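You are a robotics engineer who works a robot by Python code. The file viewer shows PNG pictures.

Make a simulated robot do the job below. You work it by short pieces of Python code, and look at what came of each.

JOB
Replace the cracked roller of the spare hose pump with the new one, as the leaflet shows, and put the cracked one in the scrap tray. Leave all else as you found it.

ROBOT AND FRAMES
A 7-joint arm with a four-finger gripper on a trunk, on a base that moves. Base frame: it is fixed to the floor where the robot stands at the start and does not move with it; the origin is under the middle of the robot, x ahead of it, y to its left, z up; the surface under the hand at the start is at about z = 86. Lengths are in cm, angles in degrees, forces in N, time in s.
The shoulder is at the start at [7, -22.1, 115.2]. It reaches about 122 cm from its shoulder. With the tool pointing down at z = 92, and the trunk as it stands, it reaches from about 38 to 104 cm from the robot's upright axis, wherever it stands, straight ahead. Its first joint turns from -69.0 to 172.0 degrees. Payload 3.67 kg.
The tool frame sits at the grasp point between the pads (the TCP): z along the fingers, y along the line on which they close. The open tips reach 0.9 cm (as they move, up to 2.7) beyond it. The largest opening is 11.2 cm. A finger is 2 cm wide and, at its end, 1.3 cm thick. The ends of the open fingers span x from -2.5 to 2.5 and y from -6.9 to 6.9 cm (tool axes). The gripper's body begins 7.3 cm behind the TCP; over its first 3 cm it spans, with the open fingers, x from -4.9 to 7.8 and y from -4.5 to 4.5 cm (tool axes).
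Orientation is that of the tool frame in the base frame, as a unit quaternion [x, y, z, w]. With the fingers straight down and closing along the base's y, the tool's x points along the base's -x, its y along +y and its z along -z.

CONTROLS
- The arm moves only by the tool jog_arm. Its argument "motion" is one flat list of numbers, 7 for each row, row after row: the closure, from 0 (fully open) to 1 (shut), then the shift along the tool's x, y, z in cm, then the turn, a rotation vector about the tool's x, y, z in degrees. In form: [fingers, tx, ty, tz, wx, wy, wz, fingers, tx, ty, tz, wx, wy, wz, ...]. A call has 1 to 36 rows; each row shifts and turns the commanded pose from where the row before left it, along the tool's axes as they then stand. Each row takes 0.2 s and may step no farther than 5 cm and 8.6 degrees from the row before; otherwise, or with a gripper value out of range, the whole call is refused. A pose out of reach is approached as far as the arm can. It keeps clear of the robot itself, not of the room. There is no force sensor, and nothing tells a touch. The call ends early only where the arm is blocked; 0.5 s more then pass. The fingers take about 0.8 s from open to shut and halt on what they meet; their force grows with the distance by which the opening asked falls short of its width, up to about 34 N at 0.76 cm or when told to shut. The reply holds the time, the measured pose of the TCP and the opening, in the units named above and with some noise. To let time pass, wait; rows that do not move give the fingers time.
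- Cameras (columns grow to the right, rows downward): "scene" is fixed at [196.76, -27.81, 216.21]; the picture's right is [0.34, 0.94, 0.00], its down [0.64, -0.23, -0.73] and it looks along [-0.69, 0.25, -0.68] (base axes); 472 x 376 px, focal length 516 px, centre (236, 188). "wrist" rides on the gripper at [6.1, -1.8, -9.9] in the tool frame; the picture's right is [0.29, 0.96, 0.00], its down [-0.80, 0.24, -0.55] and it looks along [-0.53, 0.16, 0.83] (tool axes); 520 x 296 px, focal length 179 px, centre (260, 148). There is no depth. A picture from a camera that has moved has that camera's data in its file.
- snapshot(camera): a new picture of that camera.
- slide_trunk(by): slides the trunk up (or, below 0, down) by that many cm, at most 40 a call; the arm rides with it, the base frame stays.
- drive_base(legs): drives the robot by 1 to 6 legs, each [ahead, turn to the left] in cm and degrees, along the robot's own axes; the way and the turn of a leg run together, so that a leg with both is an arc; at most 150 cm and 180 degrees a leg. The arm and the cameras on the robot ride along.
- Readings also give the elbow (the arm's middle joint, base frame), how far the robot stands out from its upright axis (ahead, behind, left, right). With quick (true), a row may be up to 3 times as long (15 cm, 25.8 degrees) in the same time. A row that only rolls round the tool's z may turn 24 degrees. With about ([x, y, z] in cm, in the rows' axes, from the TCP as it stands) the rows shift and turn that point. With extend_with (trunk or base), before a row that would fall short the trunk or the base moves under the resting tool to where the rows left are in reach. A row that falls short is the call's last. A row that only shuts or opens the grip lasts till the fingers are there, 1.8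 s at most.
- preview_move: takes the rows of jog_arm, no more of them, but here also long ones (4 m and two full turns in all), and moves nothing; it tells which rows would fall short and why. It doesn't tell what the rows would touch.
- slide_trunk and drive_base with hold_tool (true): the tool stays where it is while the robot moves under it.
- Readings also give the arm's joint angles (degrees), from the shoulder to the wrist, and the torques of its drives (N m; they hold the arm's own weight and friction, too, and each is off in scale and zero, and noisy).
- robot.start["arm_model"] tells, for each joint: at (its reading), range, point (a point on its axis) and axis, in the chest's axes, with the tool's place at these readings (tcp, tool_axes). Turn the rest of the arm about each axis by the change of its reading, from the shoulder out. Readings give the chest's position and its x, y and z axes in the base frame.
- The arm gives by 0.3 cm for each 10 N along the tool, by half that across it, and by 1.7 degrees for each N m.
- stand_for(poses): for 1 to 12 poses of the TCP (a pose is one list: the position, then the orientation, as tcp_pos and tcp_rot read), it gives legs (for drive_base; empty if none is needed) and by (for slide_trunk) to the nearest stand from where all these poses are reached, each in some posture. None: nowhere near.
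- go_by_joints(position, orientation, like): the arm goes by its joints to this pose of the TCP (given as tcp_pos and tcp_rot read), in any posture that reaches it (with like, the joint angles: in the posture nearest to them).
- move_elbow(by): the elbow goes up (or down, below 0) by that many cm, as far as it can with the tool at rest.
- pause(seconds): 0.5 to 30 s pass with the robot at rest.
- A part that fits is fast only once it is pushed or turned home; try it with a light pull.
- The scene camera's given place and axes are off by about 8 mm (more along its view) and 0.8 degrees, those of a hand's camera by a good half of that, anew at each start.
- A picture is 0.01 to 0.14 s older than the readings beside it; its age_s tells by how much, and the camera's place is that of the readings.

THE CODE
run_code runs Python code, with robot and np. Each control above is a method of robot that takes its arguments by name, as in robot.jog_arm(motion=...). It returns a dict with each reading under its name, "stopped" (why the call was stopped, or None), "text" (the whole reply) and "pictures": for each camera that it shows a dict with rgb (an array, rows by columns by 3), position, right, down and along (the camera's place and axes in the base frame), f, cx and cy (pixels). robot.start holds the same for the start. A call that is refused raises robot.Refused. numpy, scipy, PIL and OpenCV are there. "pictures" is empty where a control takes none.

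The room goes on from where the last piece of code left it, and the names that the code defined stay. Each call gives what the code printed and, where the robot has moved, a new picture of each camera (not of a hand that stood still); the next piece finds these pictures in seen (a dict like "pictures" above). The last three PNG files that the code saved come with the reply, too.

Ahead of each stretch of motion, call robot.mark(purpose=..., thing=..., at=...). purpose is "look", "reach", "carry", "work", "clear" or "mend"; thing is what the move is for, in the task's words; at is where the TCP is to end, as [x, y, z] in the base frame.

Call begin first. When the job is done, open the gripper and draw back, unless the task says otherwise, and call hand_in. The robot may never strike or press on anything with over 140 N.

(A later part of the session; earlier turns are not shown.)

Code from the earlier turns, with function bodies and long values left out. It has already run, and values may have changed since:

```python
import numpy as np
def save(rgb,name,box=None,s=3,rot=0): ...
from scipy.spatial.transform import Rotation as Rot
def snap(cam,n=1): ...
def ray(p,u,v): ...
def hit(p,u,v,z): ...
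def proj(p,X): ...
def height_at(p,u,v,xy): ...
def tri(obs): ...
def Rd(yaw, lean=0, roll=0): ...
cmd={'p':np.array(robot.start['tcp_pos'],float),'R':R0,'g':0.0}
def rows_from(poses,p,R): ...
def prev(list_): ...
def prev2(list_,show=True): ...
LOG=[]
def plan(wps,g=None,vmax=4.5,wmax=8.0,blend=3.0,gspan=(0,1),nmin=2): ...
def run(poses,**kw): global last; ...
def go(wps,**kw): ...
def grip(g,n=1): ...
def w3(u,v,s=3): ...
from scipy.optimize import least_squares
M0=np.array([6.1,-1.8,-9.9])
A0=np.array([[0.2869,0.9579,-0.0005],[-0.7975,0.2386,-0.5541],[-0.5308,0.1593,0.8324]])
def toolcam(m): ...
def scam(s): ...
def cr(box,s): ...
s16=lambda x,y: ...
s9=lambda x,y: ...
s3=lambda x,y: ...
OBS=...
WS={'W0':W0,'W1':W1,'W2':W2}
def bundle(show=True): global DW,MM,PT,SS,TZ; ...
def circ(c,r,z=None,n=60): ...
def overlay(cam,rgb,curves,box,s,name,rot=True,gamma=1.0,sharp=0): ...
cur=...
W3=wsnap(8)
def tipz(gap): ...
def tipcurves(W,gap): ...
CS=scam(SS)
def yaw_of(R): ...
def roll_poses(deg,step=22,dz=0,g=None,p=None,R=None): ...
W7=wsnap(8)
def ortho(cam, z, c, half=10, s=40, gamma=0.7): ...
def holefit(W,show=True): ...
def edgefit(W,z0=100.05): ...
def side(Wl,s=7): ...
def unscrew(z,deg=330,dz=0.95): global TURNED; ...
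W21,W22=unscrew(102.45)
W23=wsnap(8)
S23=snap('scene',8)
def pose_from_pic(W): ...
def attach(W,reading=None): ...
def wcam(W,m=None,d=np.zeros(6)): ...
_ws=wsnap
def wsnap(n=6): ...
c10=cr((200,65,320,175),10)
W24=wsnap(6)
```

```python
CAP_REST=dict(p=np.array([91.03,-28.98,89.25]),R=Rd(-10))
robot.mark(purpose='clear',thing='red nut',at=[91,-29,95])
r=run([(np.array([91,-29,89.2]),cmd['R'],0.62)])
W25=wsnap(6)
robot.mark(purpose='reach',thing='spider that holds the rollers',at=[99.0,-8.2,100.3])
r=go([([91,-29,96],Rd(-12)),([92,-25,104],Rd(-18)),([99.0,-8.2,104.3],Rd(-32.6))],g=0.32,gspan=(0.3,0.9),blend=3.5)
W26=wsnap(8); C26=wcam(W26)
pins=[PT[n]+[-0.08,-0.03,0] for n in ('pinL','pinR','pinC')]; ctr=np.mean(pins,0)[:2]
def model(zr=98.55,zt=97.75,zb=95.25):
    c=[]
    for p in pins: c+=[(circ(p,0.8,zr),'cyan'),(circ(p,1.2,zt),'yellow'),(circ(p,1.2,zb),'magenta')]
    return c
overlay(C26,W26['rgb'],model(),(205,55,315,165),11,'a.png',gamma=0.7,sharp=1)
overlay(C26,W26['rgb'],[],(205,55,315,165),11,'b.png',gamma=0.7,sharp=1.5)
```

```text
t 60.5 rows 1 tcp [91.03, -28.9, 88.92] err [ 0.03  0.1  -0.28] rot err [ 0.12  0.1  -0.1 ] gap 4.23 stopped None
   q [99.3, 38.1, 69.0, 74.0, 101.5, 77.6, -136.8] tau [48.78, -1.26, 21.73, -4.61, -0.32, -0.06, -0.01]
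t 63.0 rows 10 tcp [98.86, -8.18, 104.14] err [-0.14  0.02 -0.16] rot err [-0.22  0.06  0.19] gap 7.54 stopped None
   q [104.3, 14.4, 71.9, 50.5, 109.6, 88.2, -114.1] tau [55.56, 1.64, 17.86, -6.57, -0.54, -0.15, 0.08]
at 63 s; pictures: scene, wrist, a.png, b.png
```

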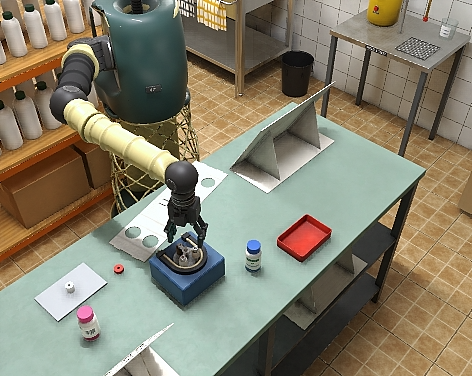

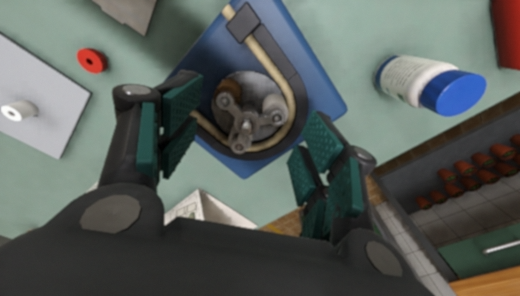

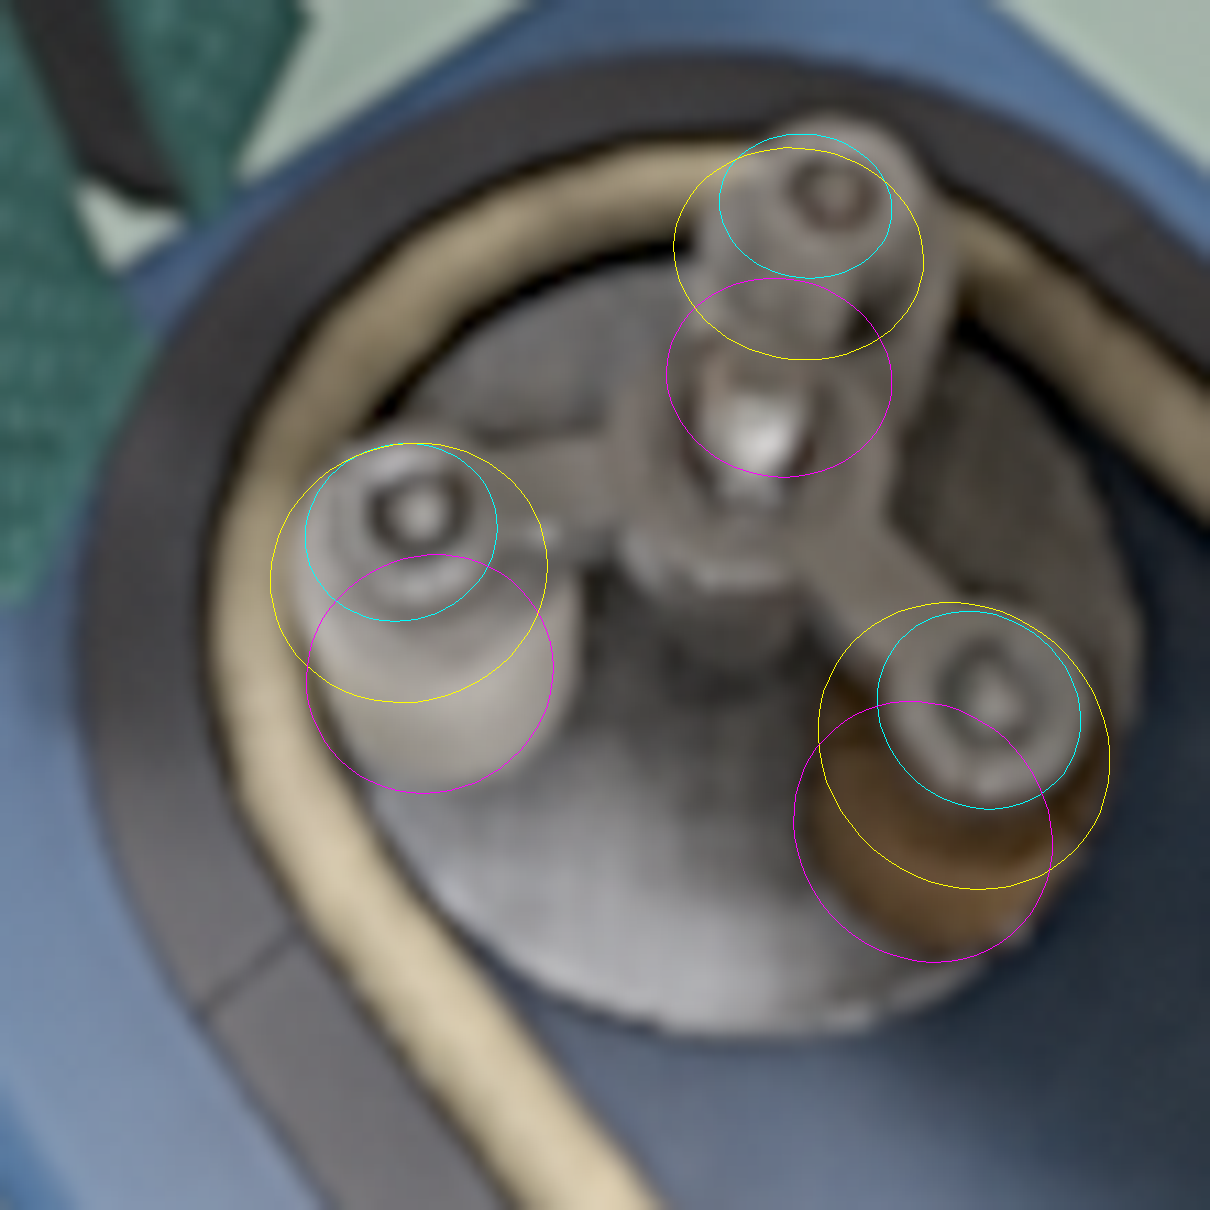

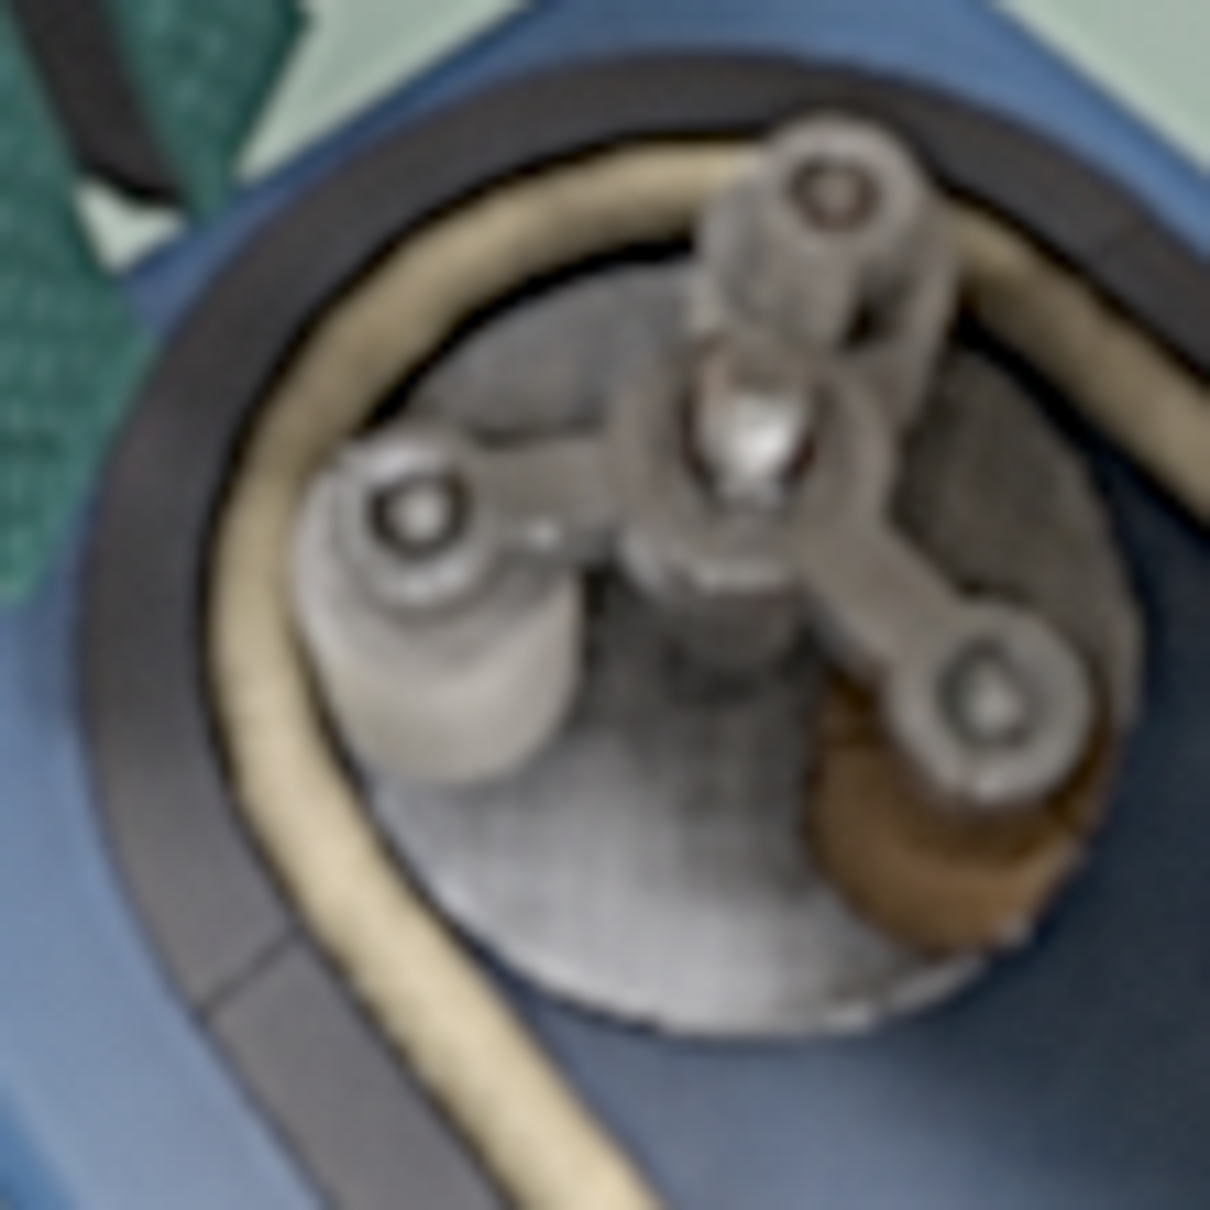

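```python
c11=cr((205,55,315,165),11)
uv26={'L':c11(418,513),'R':c11(832,195),'C':c11(990,698)}
for z in (98.3,98.6,98.9):
    q={k:hit(C26,*v,z) for k,v in uv26.items()}
    print(z,{k:v[:2].round(2).tolist() for k,v in q.items()},[np.linalg.norm(q[a]-q[b]).round(2) for a,b in ('LR','RC','CL')],np.mean(list(q.values()),0).round(2),'mid',((q['L']+q['C'])/2).round(2),'yaw',np.degrees(np.arctan2(*(q['L']-q['C'])[1::-1]))-90)
    cc=np.mean(list(q.values()),0); print('   shaft top',height_at(C26,*c11(762,432),cc[:2]).round(2),'hub',height_at(C26,*c11(750,457),cc[:2]).round(2))
# the disc's rim, to tie the heights together
rim=[(430,880),(520,975),(640,1025),(760,1040),(880,1020),(1140,650),(1110,520),(1050,420),(470,330),(600,265)]
def fitcirc(cam,uvs,z):
    X=np.array([hit(cam,*u,z)[:2] for u in uvs]); o=least_squares(lambda a:np.linalg.norm(X-a[:2],axis=1)-a[2],np.r_[X.mean(0),2]); return o.x.round(2),np.abs(o.fun).max().round(2)
for z in (95,95.3,95.6): print(z,fitcirc(C26,[c11(*u) for u in rim],z))
overlay(C26,W26['rgb'],[],(255,92,295,130),28,'a.png',gamma=0.9,sharp=2)
overlay(C26,W26['rgb'],[],(208,74,248,116),26,'b.png',gamma=0.6,sharp=2)
```

```text
98.3 {'L': [100.54, -6.31], 'R': [102.72, -10.77], 'C': [97.76, -10.44]} [np.float64(4.97), np.float64(4.97), np.float64(4.98)] [100.34  -9.17  98.3 ] mid [99.15 -8.37 98.3 ] yaw -33.97449528186265
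   shaft top [100.29  -9.28  98.78] hub [100.32  -9.21  98.27]
98.6 {'L': [100.4, -6.3], 'R': [102.54, -10.68], 'C': [97.67, -10.35]} [np.float64(4.87), np.float64(4.88), np.float64(4.88)] [100.21  -9.11  98.6 ] mid [99.04 -8.33 98.6 ] yaw -33.97449528186266
   shaft top [100.16  -9.21  99.07] hub [100.19  -9.15  98.57]
98.9 {'L': [100.26, -6.3], 'R': [102.36, -10.59], 'C': [97.59, -10.27]} [np.float64(4.77), np.float64(4.78), np.float64(4.78)] [100.07  -9.05  98.9 ] mid [98.92 -8.28 98.9 ] yaw -33.97449528186257
   shaft top [100.02  -9.15  99.36] hub [100.05  -9.09  98.88]
95 (array([100.35,  -9.19,   4.11]), np.float64(0.13))
95.3 (array([100.24,  -9.14,   4.04]), np.float64(0.13))
95.6 (array([100.12,  -9.09,   3.98]), np.float64(0.13))
at 63 s; pictures: a.png, b.png
```

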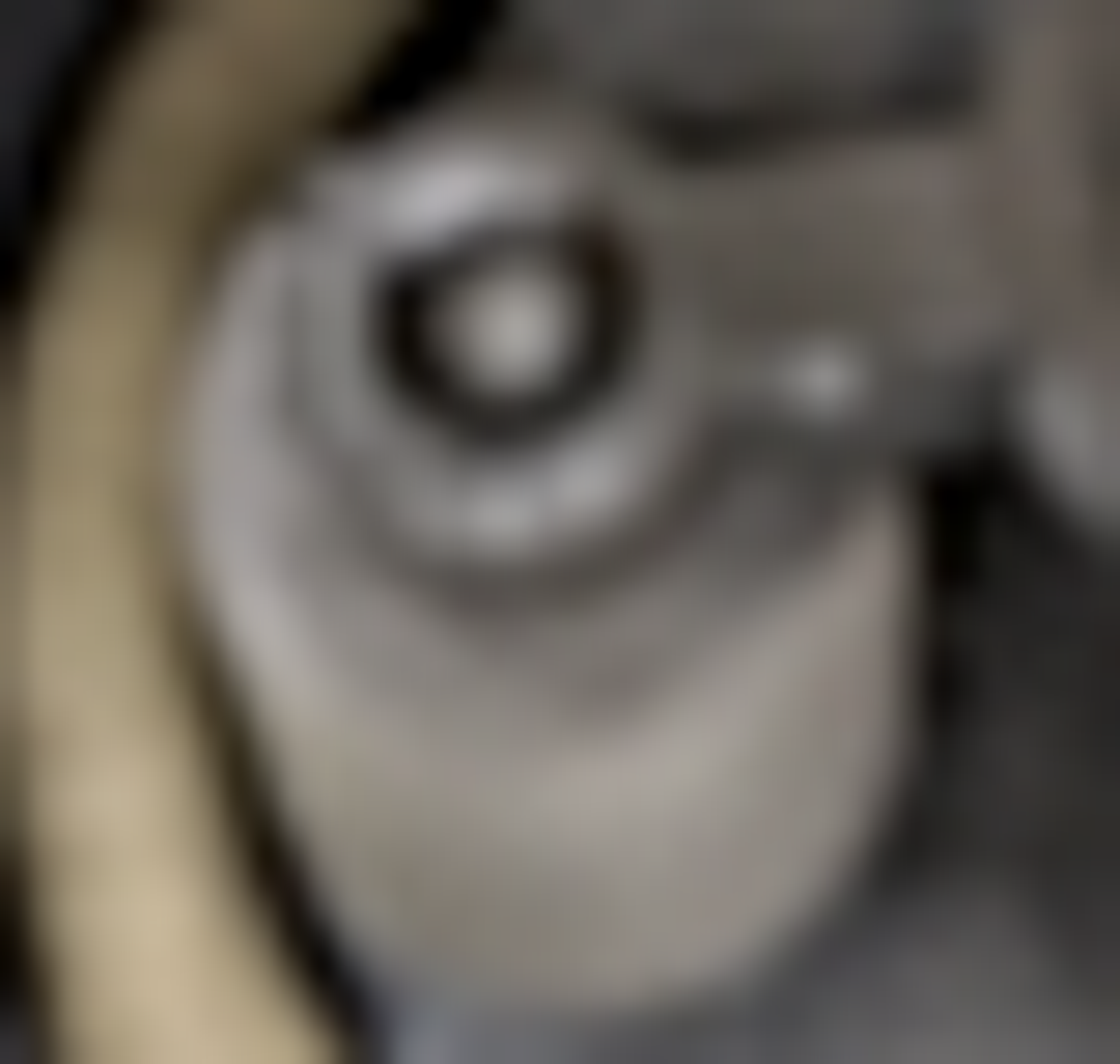

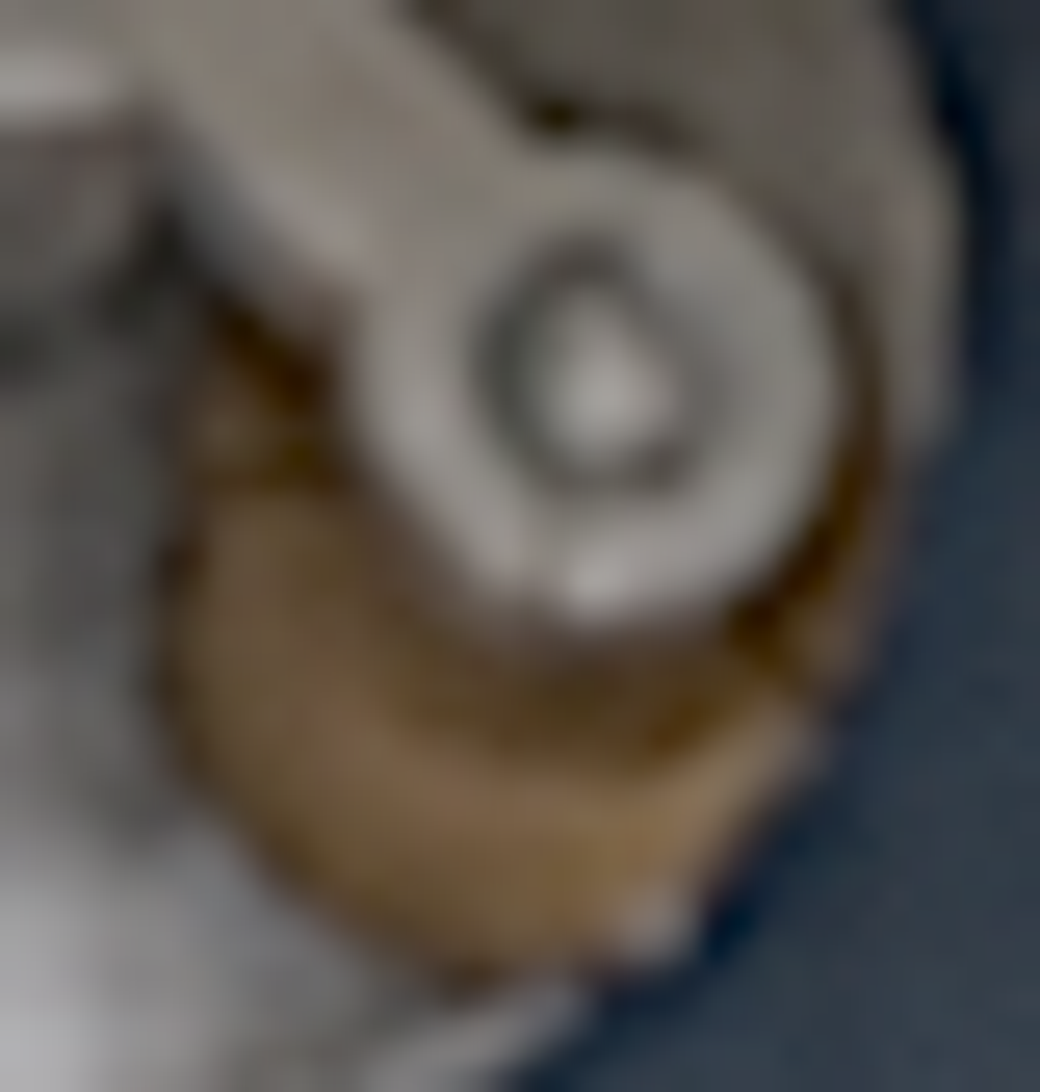

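```python
pins=[hit(C26,*uv26[k],98.68) for k in 'LRC']; ctr=np.mean(pins,0)[:2]
r=go([([99.0,-8.32,103],Rd(-34)),([99.0,-8.32,100.55],Rd(-34))],vmax=1.0,blend=0.7)
W27=wsnap(8); C27=wcam(W27); print(W27['pose']['p'])
def tipcurves(W,gap):
    c=W['pose']; out=[]
    for sd in (1,-1):
        for a,b in ((.5,2.5),(-.5,-2.5)):
            out.append((c['p']+c['R'].apply([[a,sd*gap/2,tipz(gap)-2],[a,sd*gap/2,tipz(gap)],[b,sd*gap/2,tipz(gap)],[b,sd*gap/2,tipz(gap)-2]]),'red'))
    return out
overlay(C27,W27['rgb'],model(98.68,97.9,95.45)+tipcurves(W27,r['finger_gap']),(185,65,325,180),9,'a.png',gamma=0.7,sharp=1)
```

```text
t 64.4 rows 6 tcp [98.88, -8.21, 100.43] err [-0.12  0.11 -0.12] rot err [-0.08  0.14  0.28] gap 7.54 stopped None
   q [102.4, 14.8, 71.3, 51.4, 108.9, 85.9, -112.2] tau [55.13, 1.7, 19.0, -6.74, -0.28, -0.09, 0.15]
[ 98.93016315  -8.29497245 100.52797604]
at 64 s; pictures: scene, wrist, a.png
```

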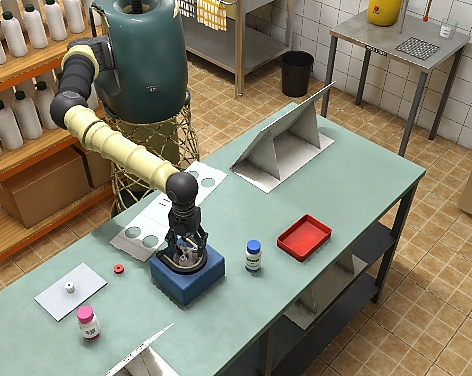

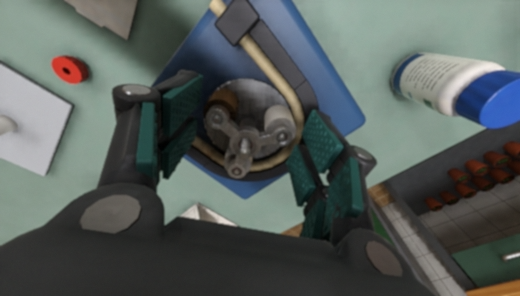

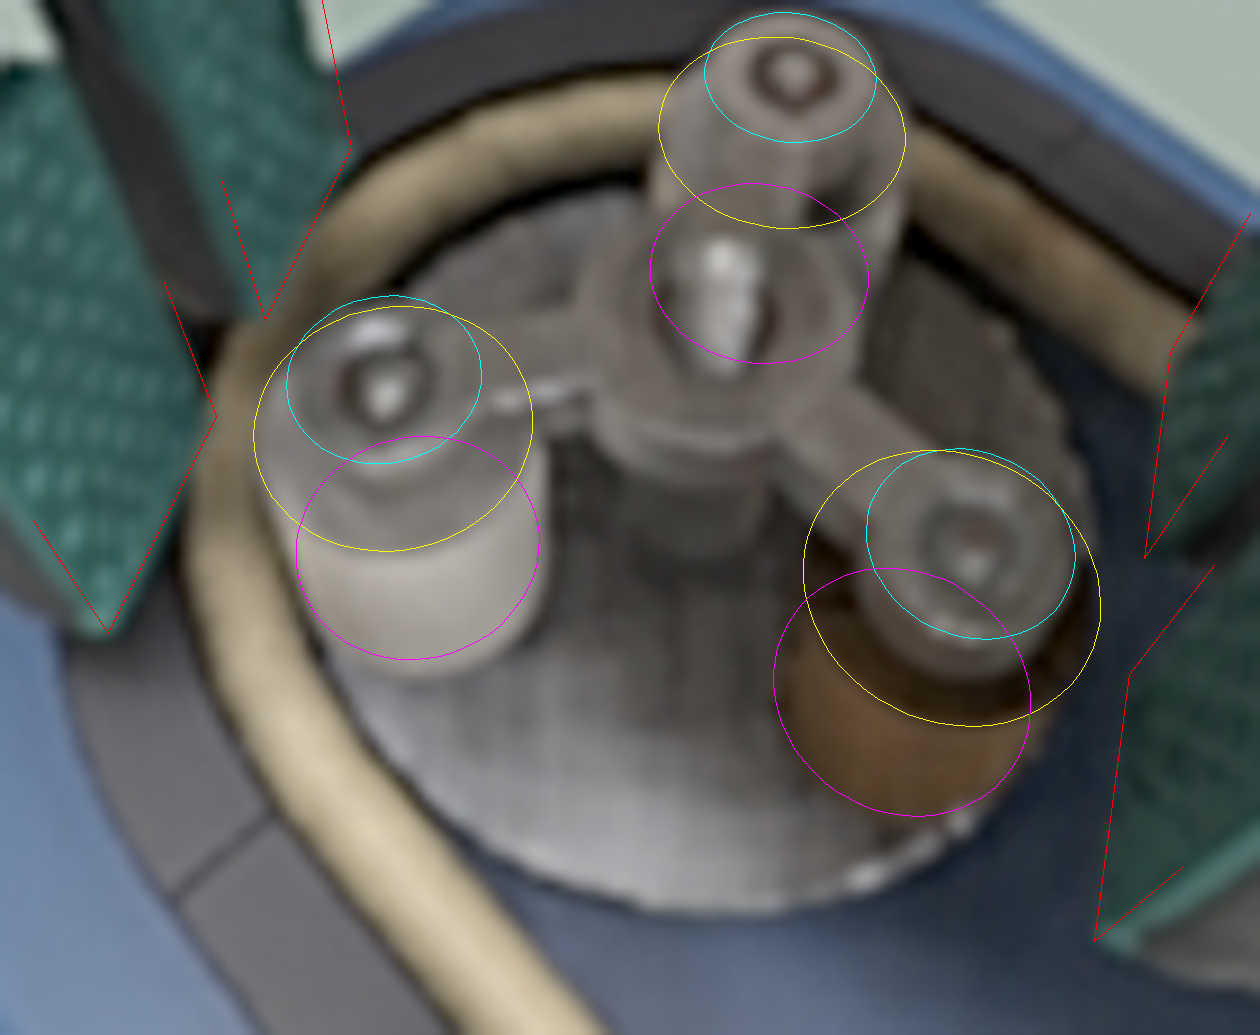

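```python
r=run([(cmd['p'],cmd['R'],0.42),(cmd['p'],cmd['R'],0.53)])
W28=wsnap(8); C28=wcam(W28); print(W28['pose']['p'])
overlay(C28,W28['rgb'],model(98.68,97.9,95.45)+tipcurves(W28,r['finger_gap']),(185,65,325,180),9,'a.png',gamma=0.7,sharp=1)
```

```text
t 65.5 rows 2 tcp [98.84, -8.18, 100.54] err [-0.16  0.14 -0.01] rot err [0.   0.   0.17] gap 5.8 stopped None
   q [102.5, 14.9, 71.4, 51.7, 108.9, 85.7, -112.1] tau [52.52, 3.17, 17.09, -5.79, -0.46, 0.12, -0.09]
[ 98.8606106  -8.2518244 100.5858487]
at 66 s; pictures: scene, wrist, a.png
```

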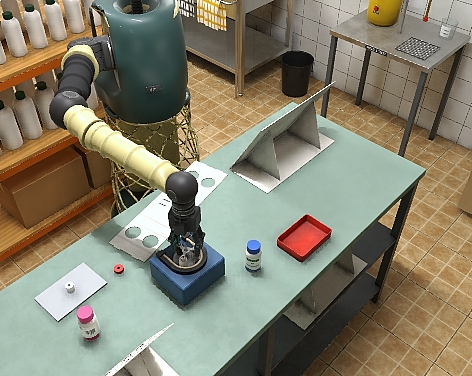

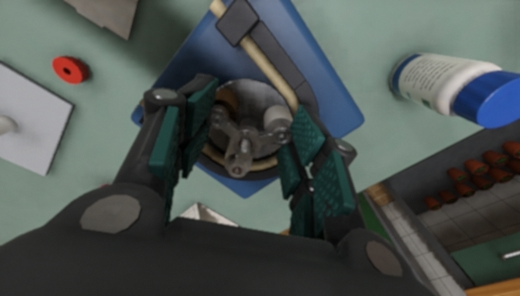

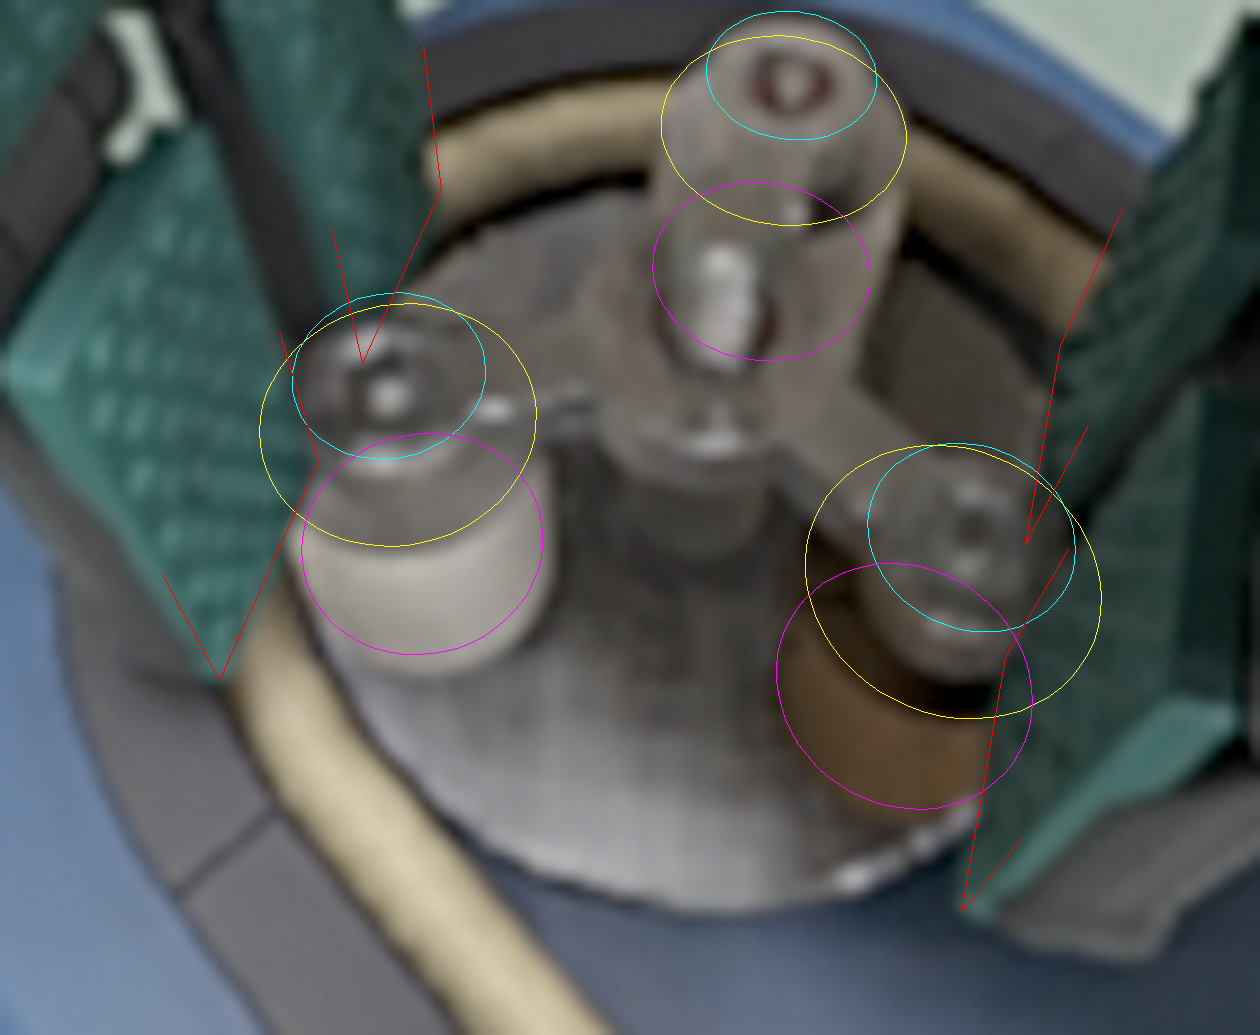

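```python
SP_HOME=dict(p=W28['pose']['p'].copy(),R=Rd(-34))
robot.mark(purpose='work',thing='spider: lift it off the pins',at=[98.92,-8.28,103.3])
r=go([([98.92,-8.28,103.3],Rd(-34))],vmax=0.8)
W29=wsnap(8); C29=wcam(W29); print(W29['pose']['p'])
overlay(C29,W29['rgb'],model(98.68,97.9,95.45)+tipcurves(W29,r['finger_gap']),(185,65,325,180),9,'a.png',gamma=0.7,sharp=1)
```

```text
t 67.0 rows 6 tcp [98.91, -8.27, 103.38] err [-0.01  0.01  0.08] rot err [-0.14 -0.08  0.03] gap 5.8 stopped None
   q [103.8, 14.6, 71.9, 50.8, 109.5, 87.5, -112.5] tau [53.88, 1.16, 17.36, -6.01, -0.27, -0.1, -0.23]
[ 98.94888429  -8.26088975 103.35770027]
at 67 s; pictures: scene, wrist, a.png
```

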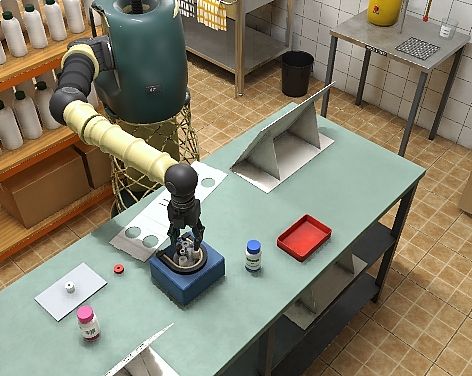

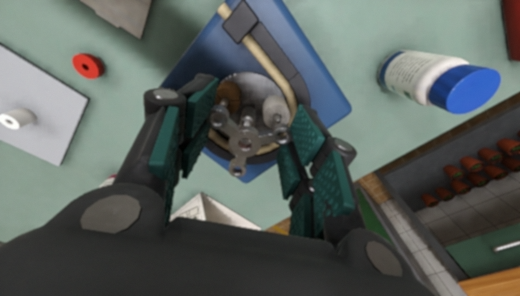

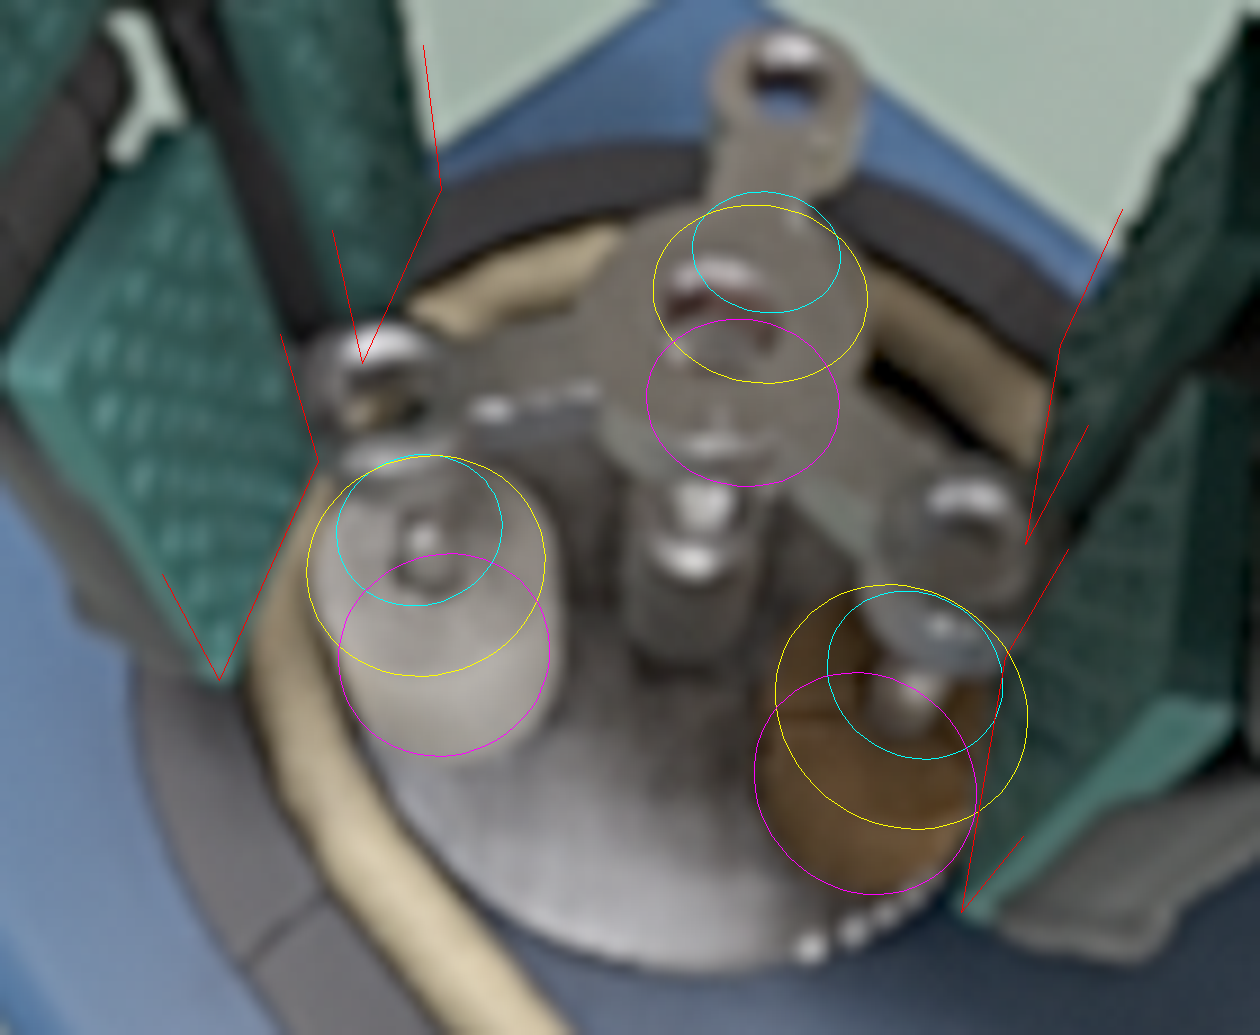

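```python
robot.mark(purpose='carry',thing='spider: set it on the bench beside the pump',at=[101,-28.5,88.7])
poses=plan([([99.2,-11,104],Rd(-34)),([101,-28.5,103],Rd(-34)),([101,-28.5,90.3],Rd(-34))],blend=3.0,vmax=4.0)
p=poses[-1][0]
poses+=[(np.array([101,-28.5,z]),Rd(-34),cmd['g']) for z in (89.7,89.25,88.9,88.65)]
r=run(poses)
W30=wsnap(8); C30=wcam(W30); print(W30['pose']['p'])
overlay(C30,W30['rgb'],tipcurves(W30,r['finger_gap']),(185,65,325,180),9,'a.png',gamma=0.7,sharp=1)
```

```text
t 70.2 rows 15 tcp [100.8, -28.5, 88.5] err [-0.2   0.   -0.15] rot err [ 0.11 -0.03  0.28] gap 5.8 stopped None
   q [95.2, 25.8, 69.6, 48.5, 105.7, 79.8, -125.7] tau [52.94, 0.02, 16.84, -5.65, -0.31, 0.1, -0.15]
[100.84370714 -28.53006458  88.57645356]
at 70 s; pictures: scene, wrist, a.png
```

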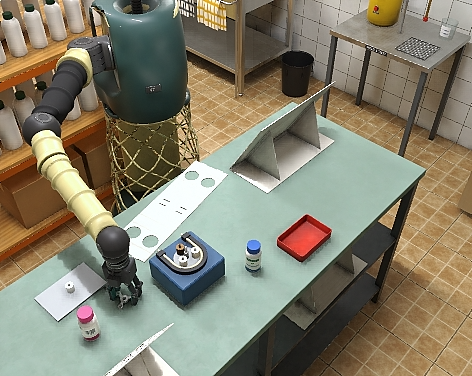

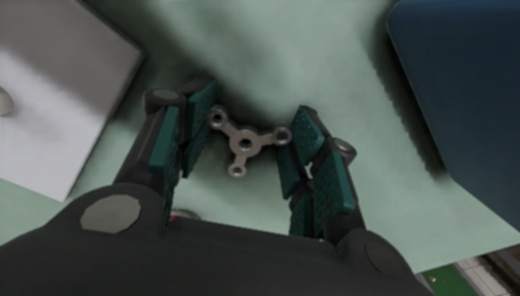

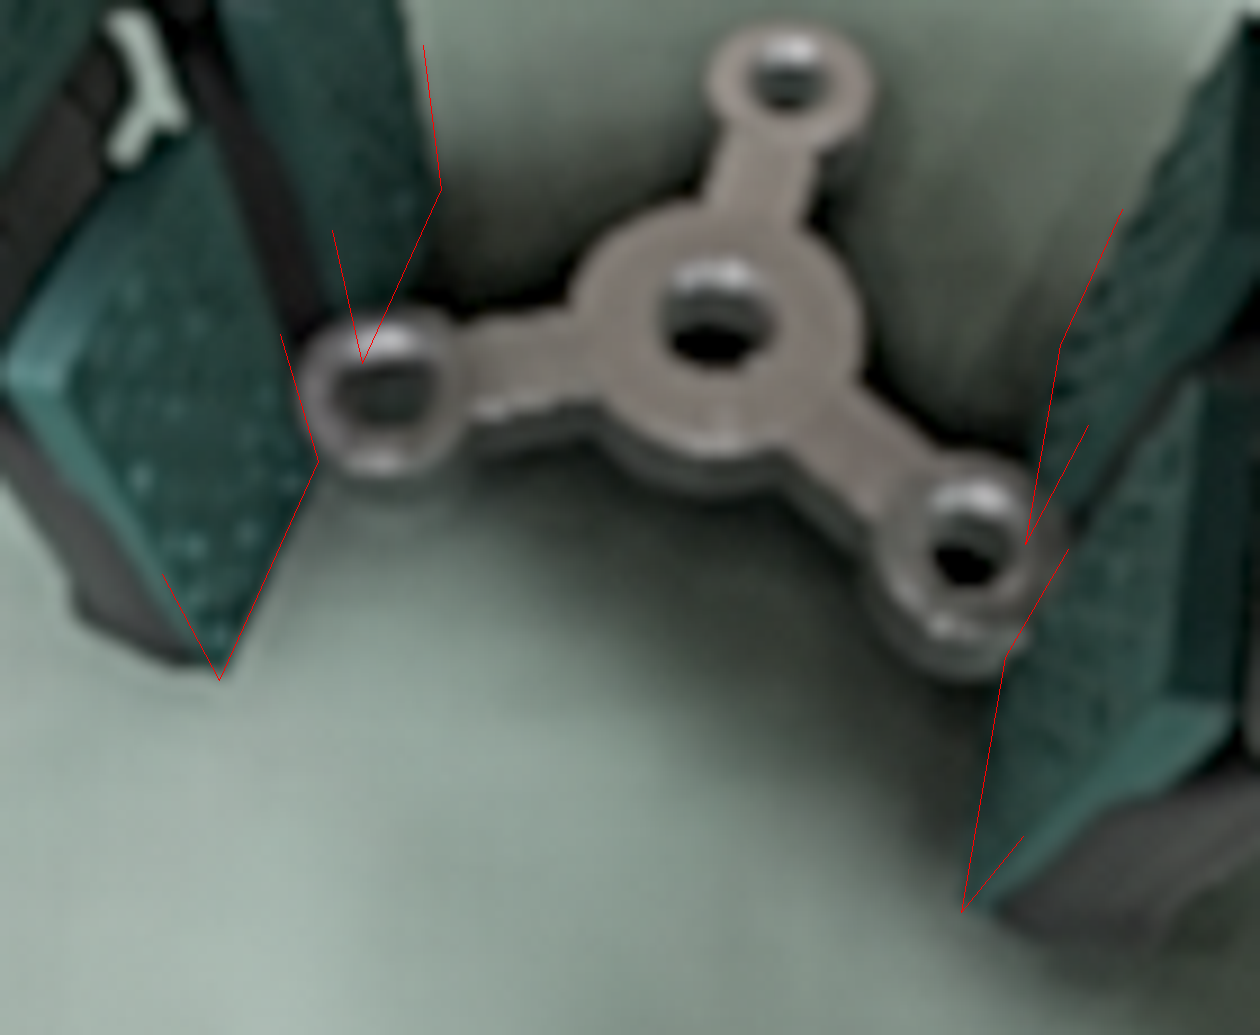

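```python
r=run([(np.array([101,-28.5,88.45]),Rd(-34),0.53)])
W31=wsnap(4); print(W31['pose']['p'])
robot.mark(purpose='clear',thing='spider',at=[101,-28.5,96])
r=run([(np.array([101,-28.5,88.5]),Rd(-34),0.36)])
W32=wsnap(6); print(W32['pose']['p'])
SP_REST=dict(p=W32['pose']['p'].copy(),R=Rd(-34))
pC=pins[2]; print(pC, np.degrees(np.arctan2(*(ctr-pC[:2])[::-1])))
robot.mark(purpose='reach',thing='cracked roller',at=[pC[0],pC[1],99.0])
r=go([([101,-28.5,97],Rd(-30)),([100,-25,104],Rd(-15)),([pC[0],pC[1],103.5],Rd(24))],g=0.62,gspan=(0.35,0.9),blend=3.5)
W33=wsnap(8); C33=wcam(W33); print(W33['pose']['p'])
overlay(C33,W33['rgb'],model(98.68,97.9,95.45),(200,65,310,175),11,'a.png',gamma=0.7,sharp=1)
overlay(C33,W32['rgb'],[],(185,65,325,180),6,'b.png',gamma=0.7,sharp=1)
```

```text
t 70.7 rows 1 tcp [100.77, -28.46, 88.5] err [-0.23  0.04  0.05] rot err [ 0.11 -0.03  0.28] gap 5.8 stopped None
   q [95.2, 25.8, 69.6, 48.6, 105.7, 79.7, -125.7] tau [51.64, 0.34, 16.65, -3.11, -0.07, -0.08, -0.14]
[100.81423389 -28.49195181  88.57713787]
t 71.4 rows 1 tcp [101.04, -28.45, 88.48] err [ 0.04  0.05 -0.02] rot err [ 0.11 -0.03  0.28] gap 7.18 stopped None
   q [95.1, 25.8, 69.6, 48.5, 105.7, 79.7, -125.7] tau [53.92, 0.96, 17.63, -4.96, -0.44, 0.01, 0.05]
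[100.93300437 -28.46933691  88.53781742]
[ 97.65107545 -10.32922893  98.68      ] 26.097414095391002
t 74.2 rows 11 tcp [97.56, -10.48, 103.33] err [-0.09 -0.15 -0.17] rot err [ 0.11  0.02 -0.1 ] gap 4.24 stopped None
   q [102.9, 18.5, 75.7, 55.5, 105.9, 88.7, -168.7] tau [53.67, 1.82, 19.98, -5.08, -0.3, -0.11, -0.04]
[ 97.58417361 -10.48708424 103.42408181]
at 74 s; pictures: scene, wrist, a.png, b.png
```

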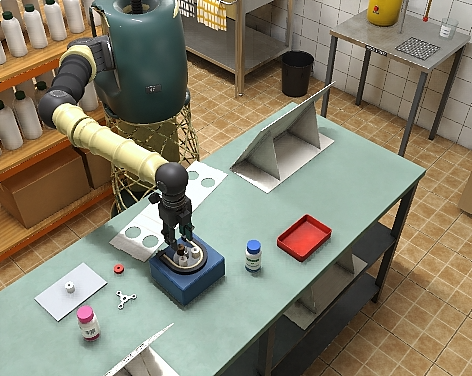

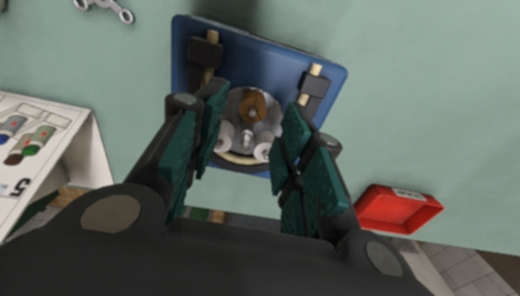

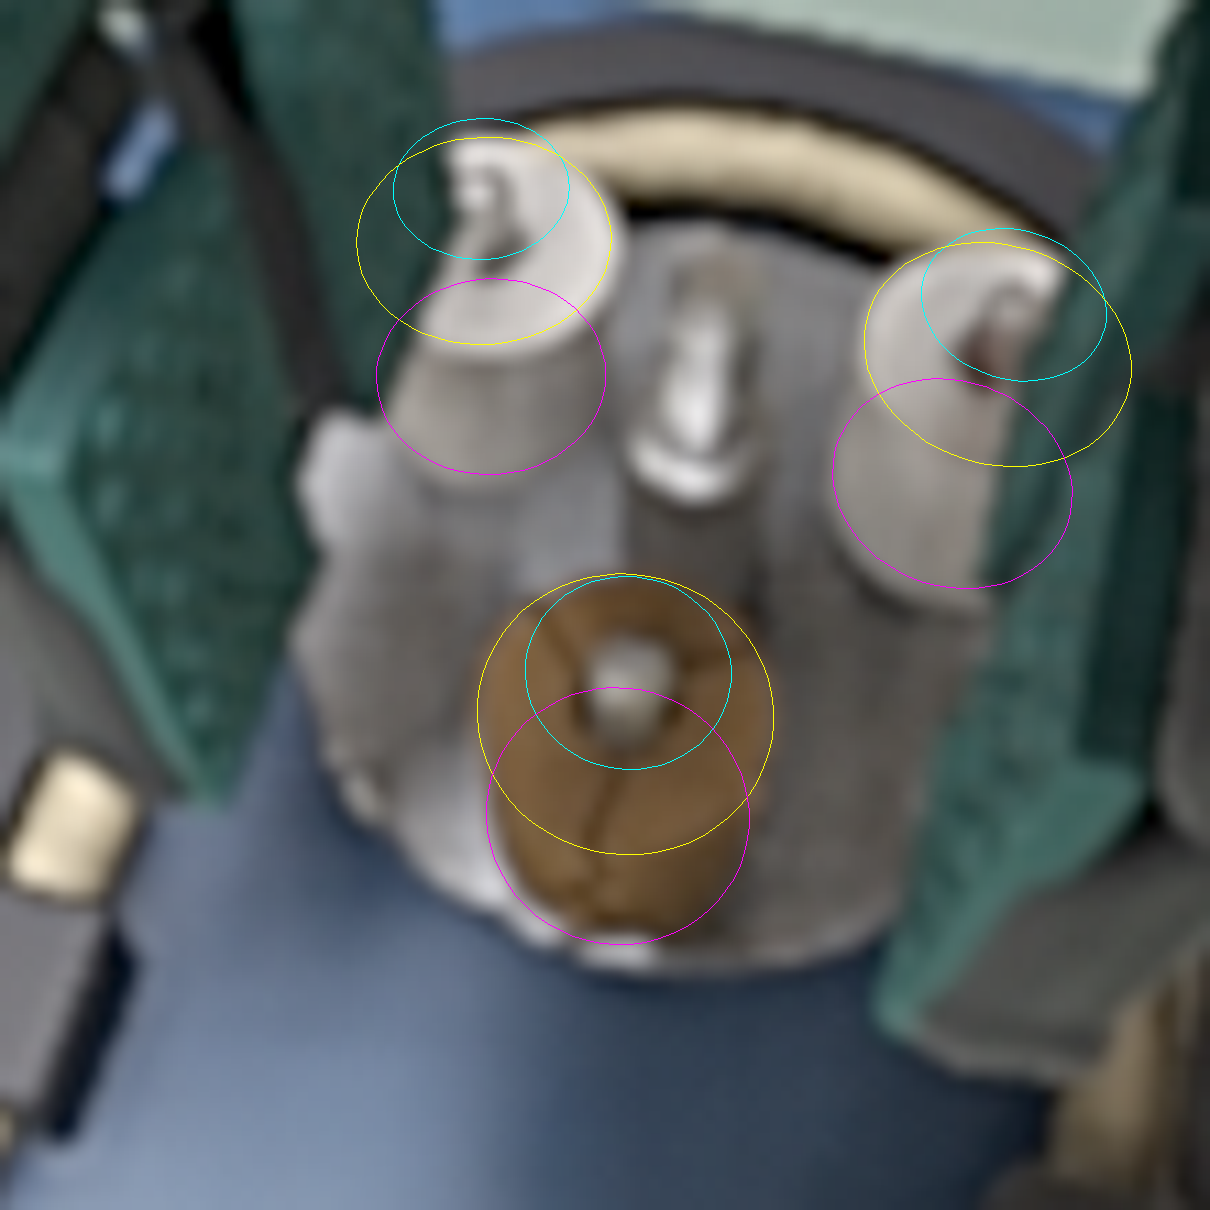

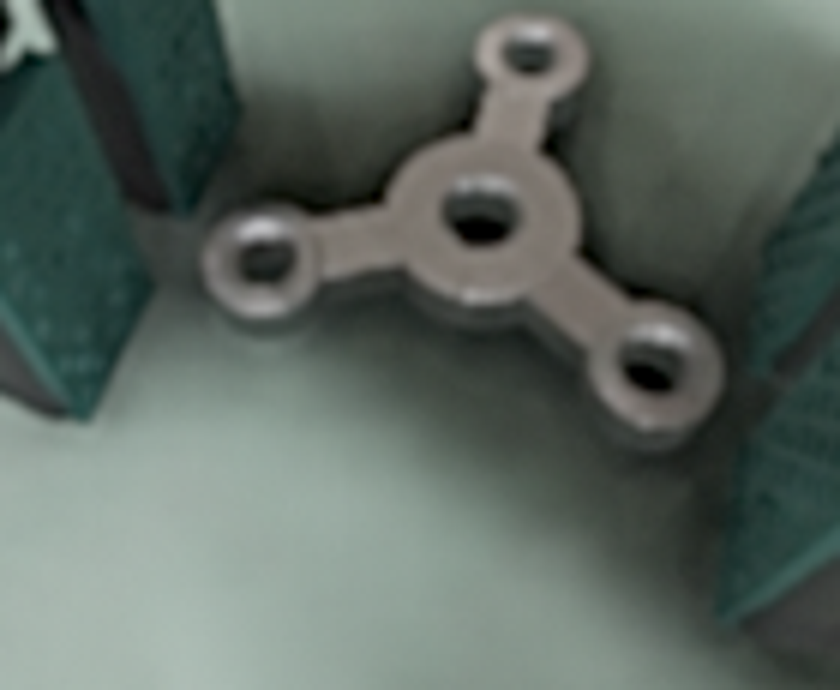

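```python
c11b=cr((200,65,310,175),11)
print('pin C',hit(C33,*c11b(630,678),98.68).round(2))
r=go([([97.66,-10.36,101.5],Rd(25)),([97.66,-10.36,99.15],Rd(25))],g=0.66,vmax=1.2,blend=0.7)
W34=wsnap(8); C34=wcam(W34); print(W34['pose']['p'])
overlay(C34,W34['rgb'],model(98.68,97.9,95.45)+tipcurves(W34,r['finger_gap']),(200,75,310,185),10,'a.png',gamma=0.7,sharp=1)
for lean in (0,6,10,14):
    print(lean,end=' '); prev2([([97.66,-10.36,104.5],Rd(25)),([96.5,27.5,101],Rd(25,lean)),([96.5,27.5,90],Rd(25,lean))])
```

```text
pin C [ 97.61 -10.38  98.68]
t 76.1 rows 6 tcp [97.64, -10.49, 99.07] err [-0.02 -0.13 -0.08] rot err [0.2  0.16 0.07] gap 3.83 stopped None
   q [100.7, 18.9, 75.1, 56.6, 104.9, 86.2, -169.2] tau [54.45, 2.84, 19.47, -5.12, -0.37, -0.05, -0.07]
[ 97.66211072 -10.44092393  99.18835653]
0 would fall short: row 2, 3 (row 2: joint 7 at its end (1 is at the shoulder); short by 5.1 cm and 0.0 degrees; no clear posture reaches the last pose from here; it does with the base 20.0 cm ahead and 0.0 to the left; it does with
6 every row is in reach
10 every row is in reach
14 every row is in reach
at 76 s; pictures: scene, wrist, a.png
```

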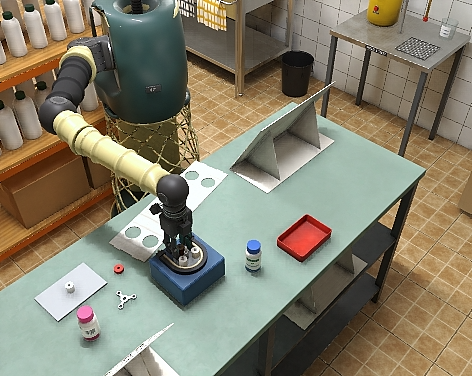

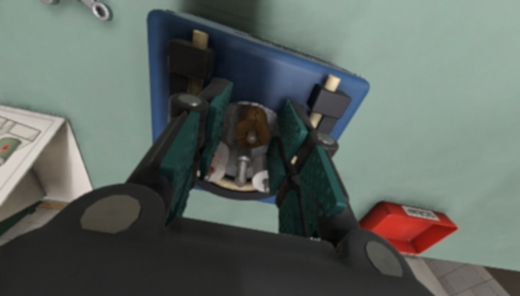

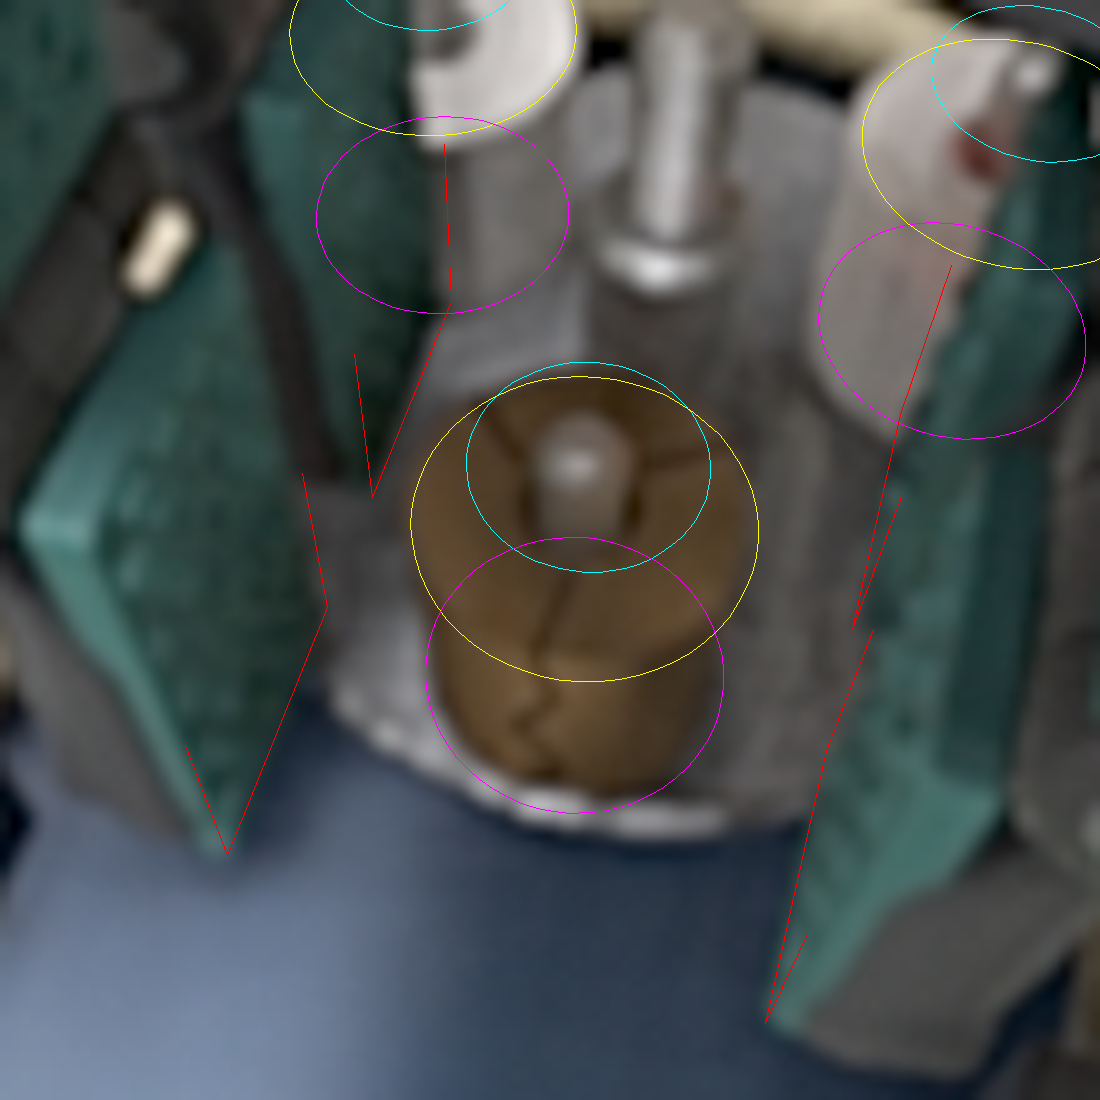

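```python
r=grip(0.85)
W35=wsnap(8); C35=wcam(W35); print(W35['pose']['p'])
ROLL_HOME=dict(p=W35['pose']['p'].copy(),R=Rd(25))
robot.mark(purpose='work',thing='cracked roller: draw it off its pin',at=[97.66,-10.38,103.8])
r=go([([97.66,-10.38,103.8],Rd(25))],vmax=1.2)
W36=wsnap(8); C36=wcam(W36); print(W36['pose']['p'])
overlay(C35,W35['rgb'],model(98.68,97.9,95.45),(210,75,300,175),9,'a.png',gamma=0.7,sharp=1)
overlay(C36,W36['rgb'],model(98.68,97.9,95.45),(210,75,300,175),9,'b.png',gamma=0.7,sharp=1)
```

```text
t 76.7 rows 1 tcp [97.6, -10.4, 99.22] err [-0.06 -0.04  0.07] rot err [0.31 0.19 0.07] gap 2.06 stopped None
   q [100.7, 18.8, 75.1, 56.4, 105.0, 86.3, -169.2] tau [53.79, 4.2, 18.46, -6.81, -1.01, 0.01, -0.09]
[ 97.62342615 -10.3804617   99.26607137]
t 78.3 rows 6 tcp [97.68, -10.3, 103.88] err [0.02 0.08 0.08] rot err [0.2  0.16 0.07] gap 2.06 stopped None
   q [103.0, 18.3, 75.9, 55.1, 106.0, 89.1, -169.9] tau [53.73, 1.42, 18.65, -4.92, -0.53, -0.07, -0.07]
[ 97.71592474 -10.32550059 103.88510726]
at 78 s; pictures: scene, wrist, a.png, b.png
```

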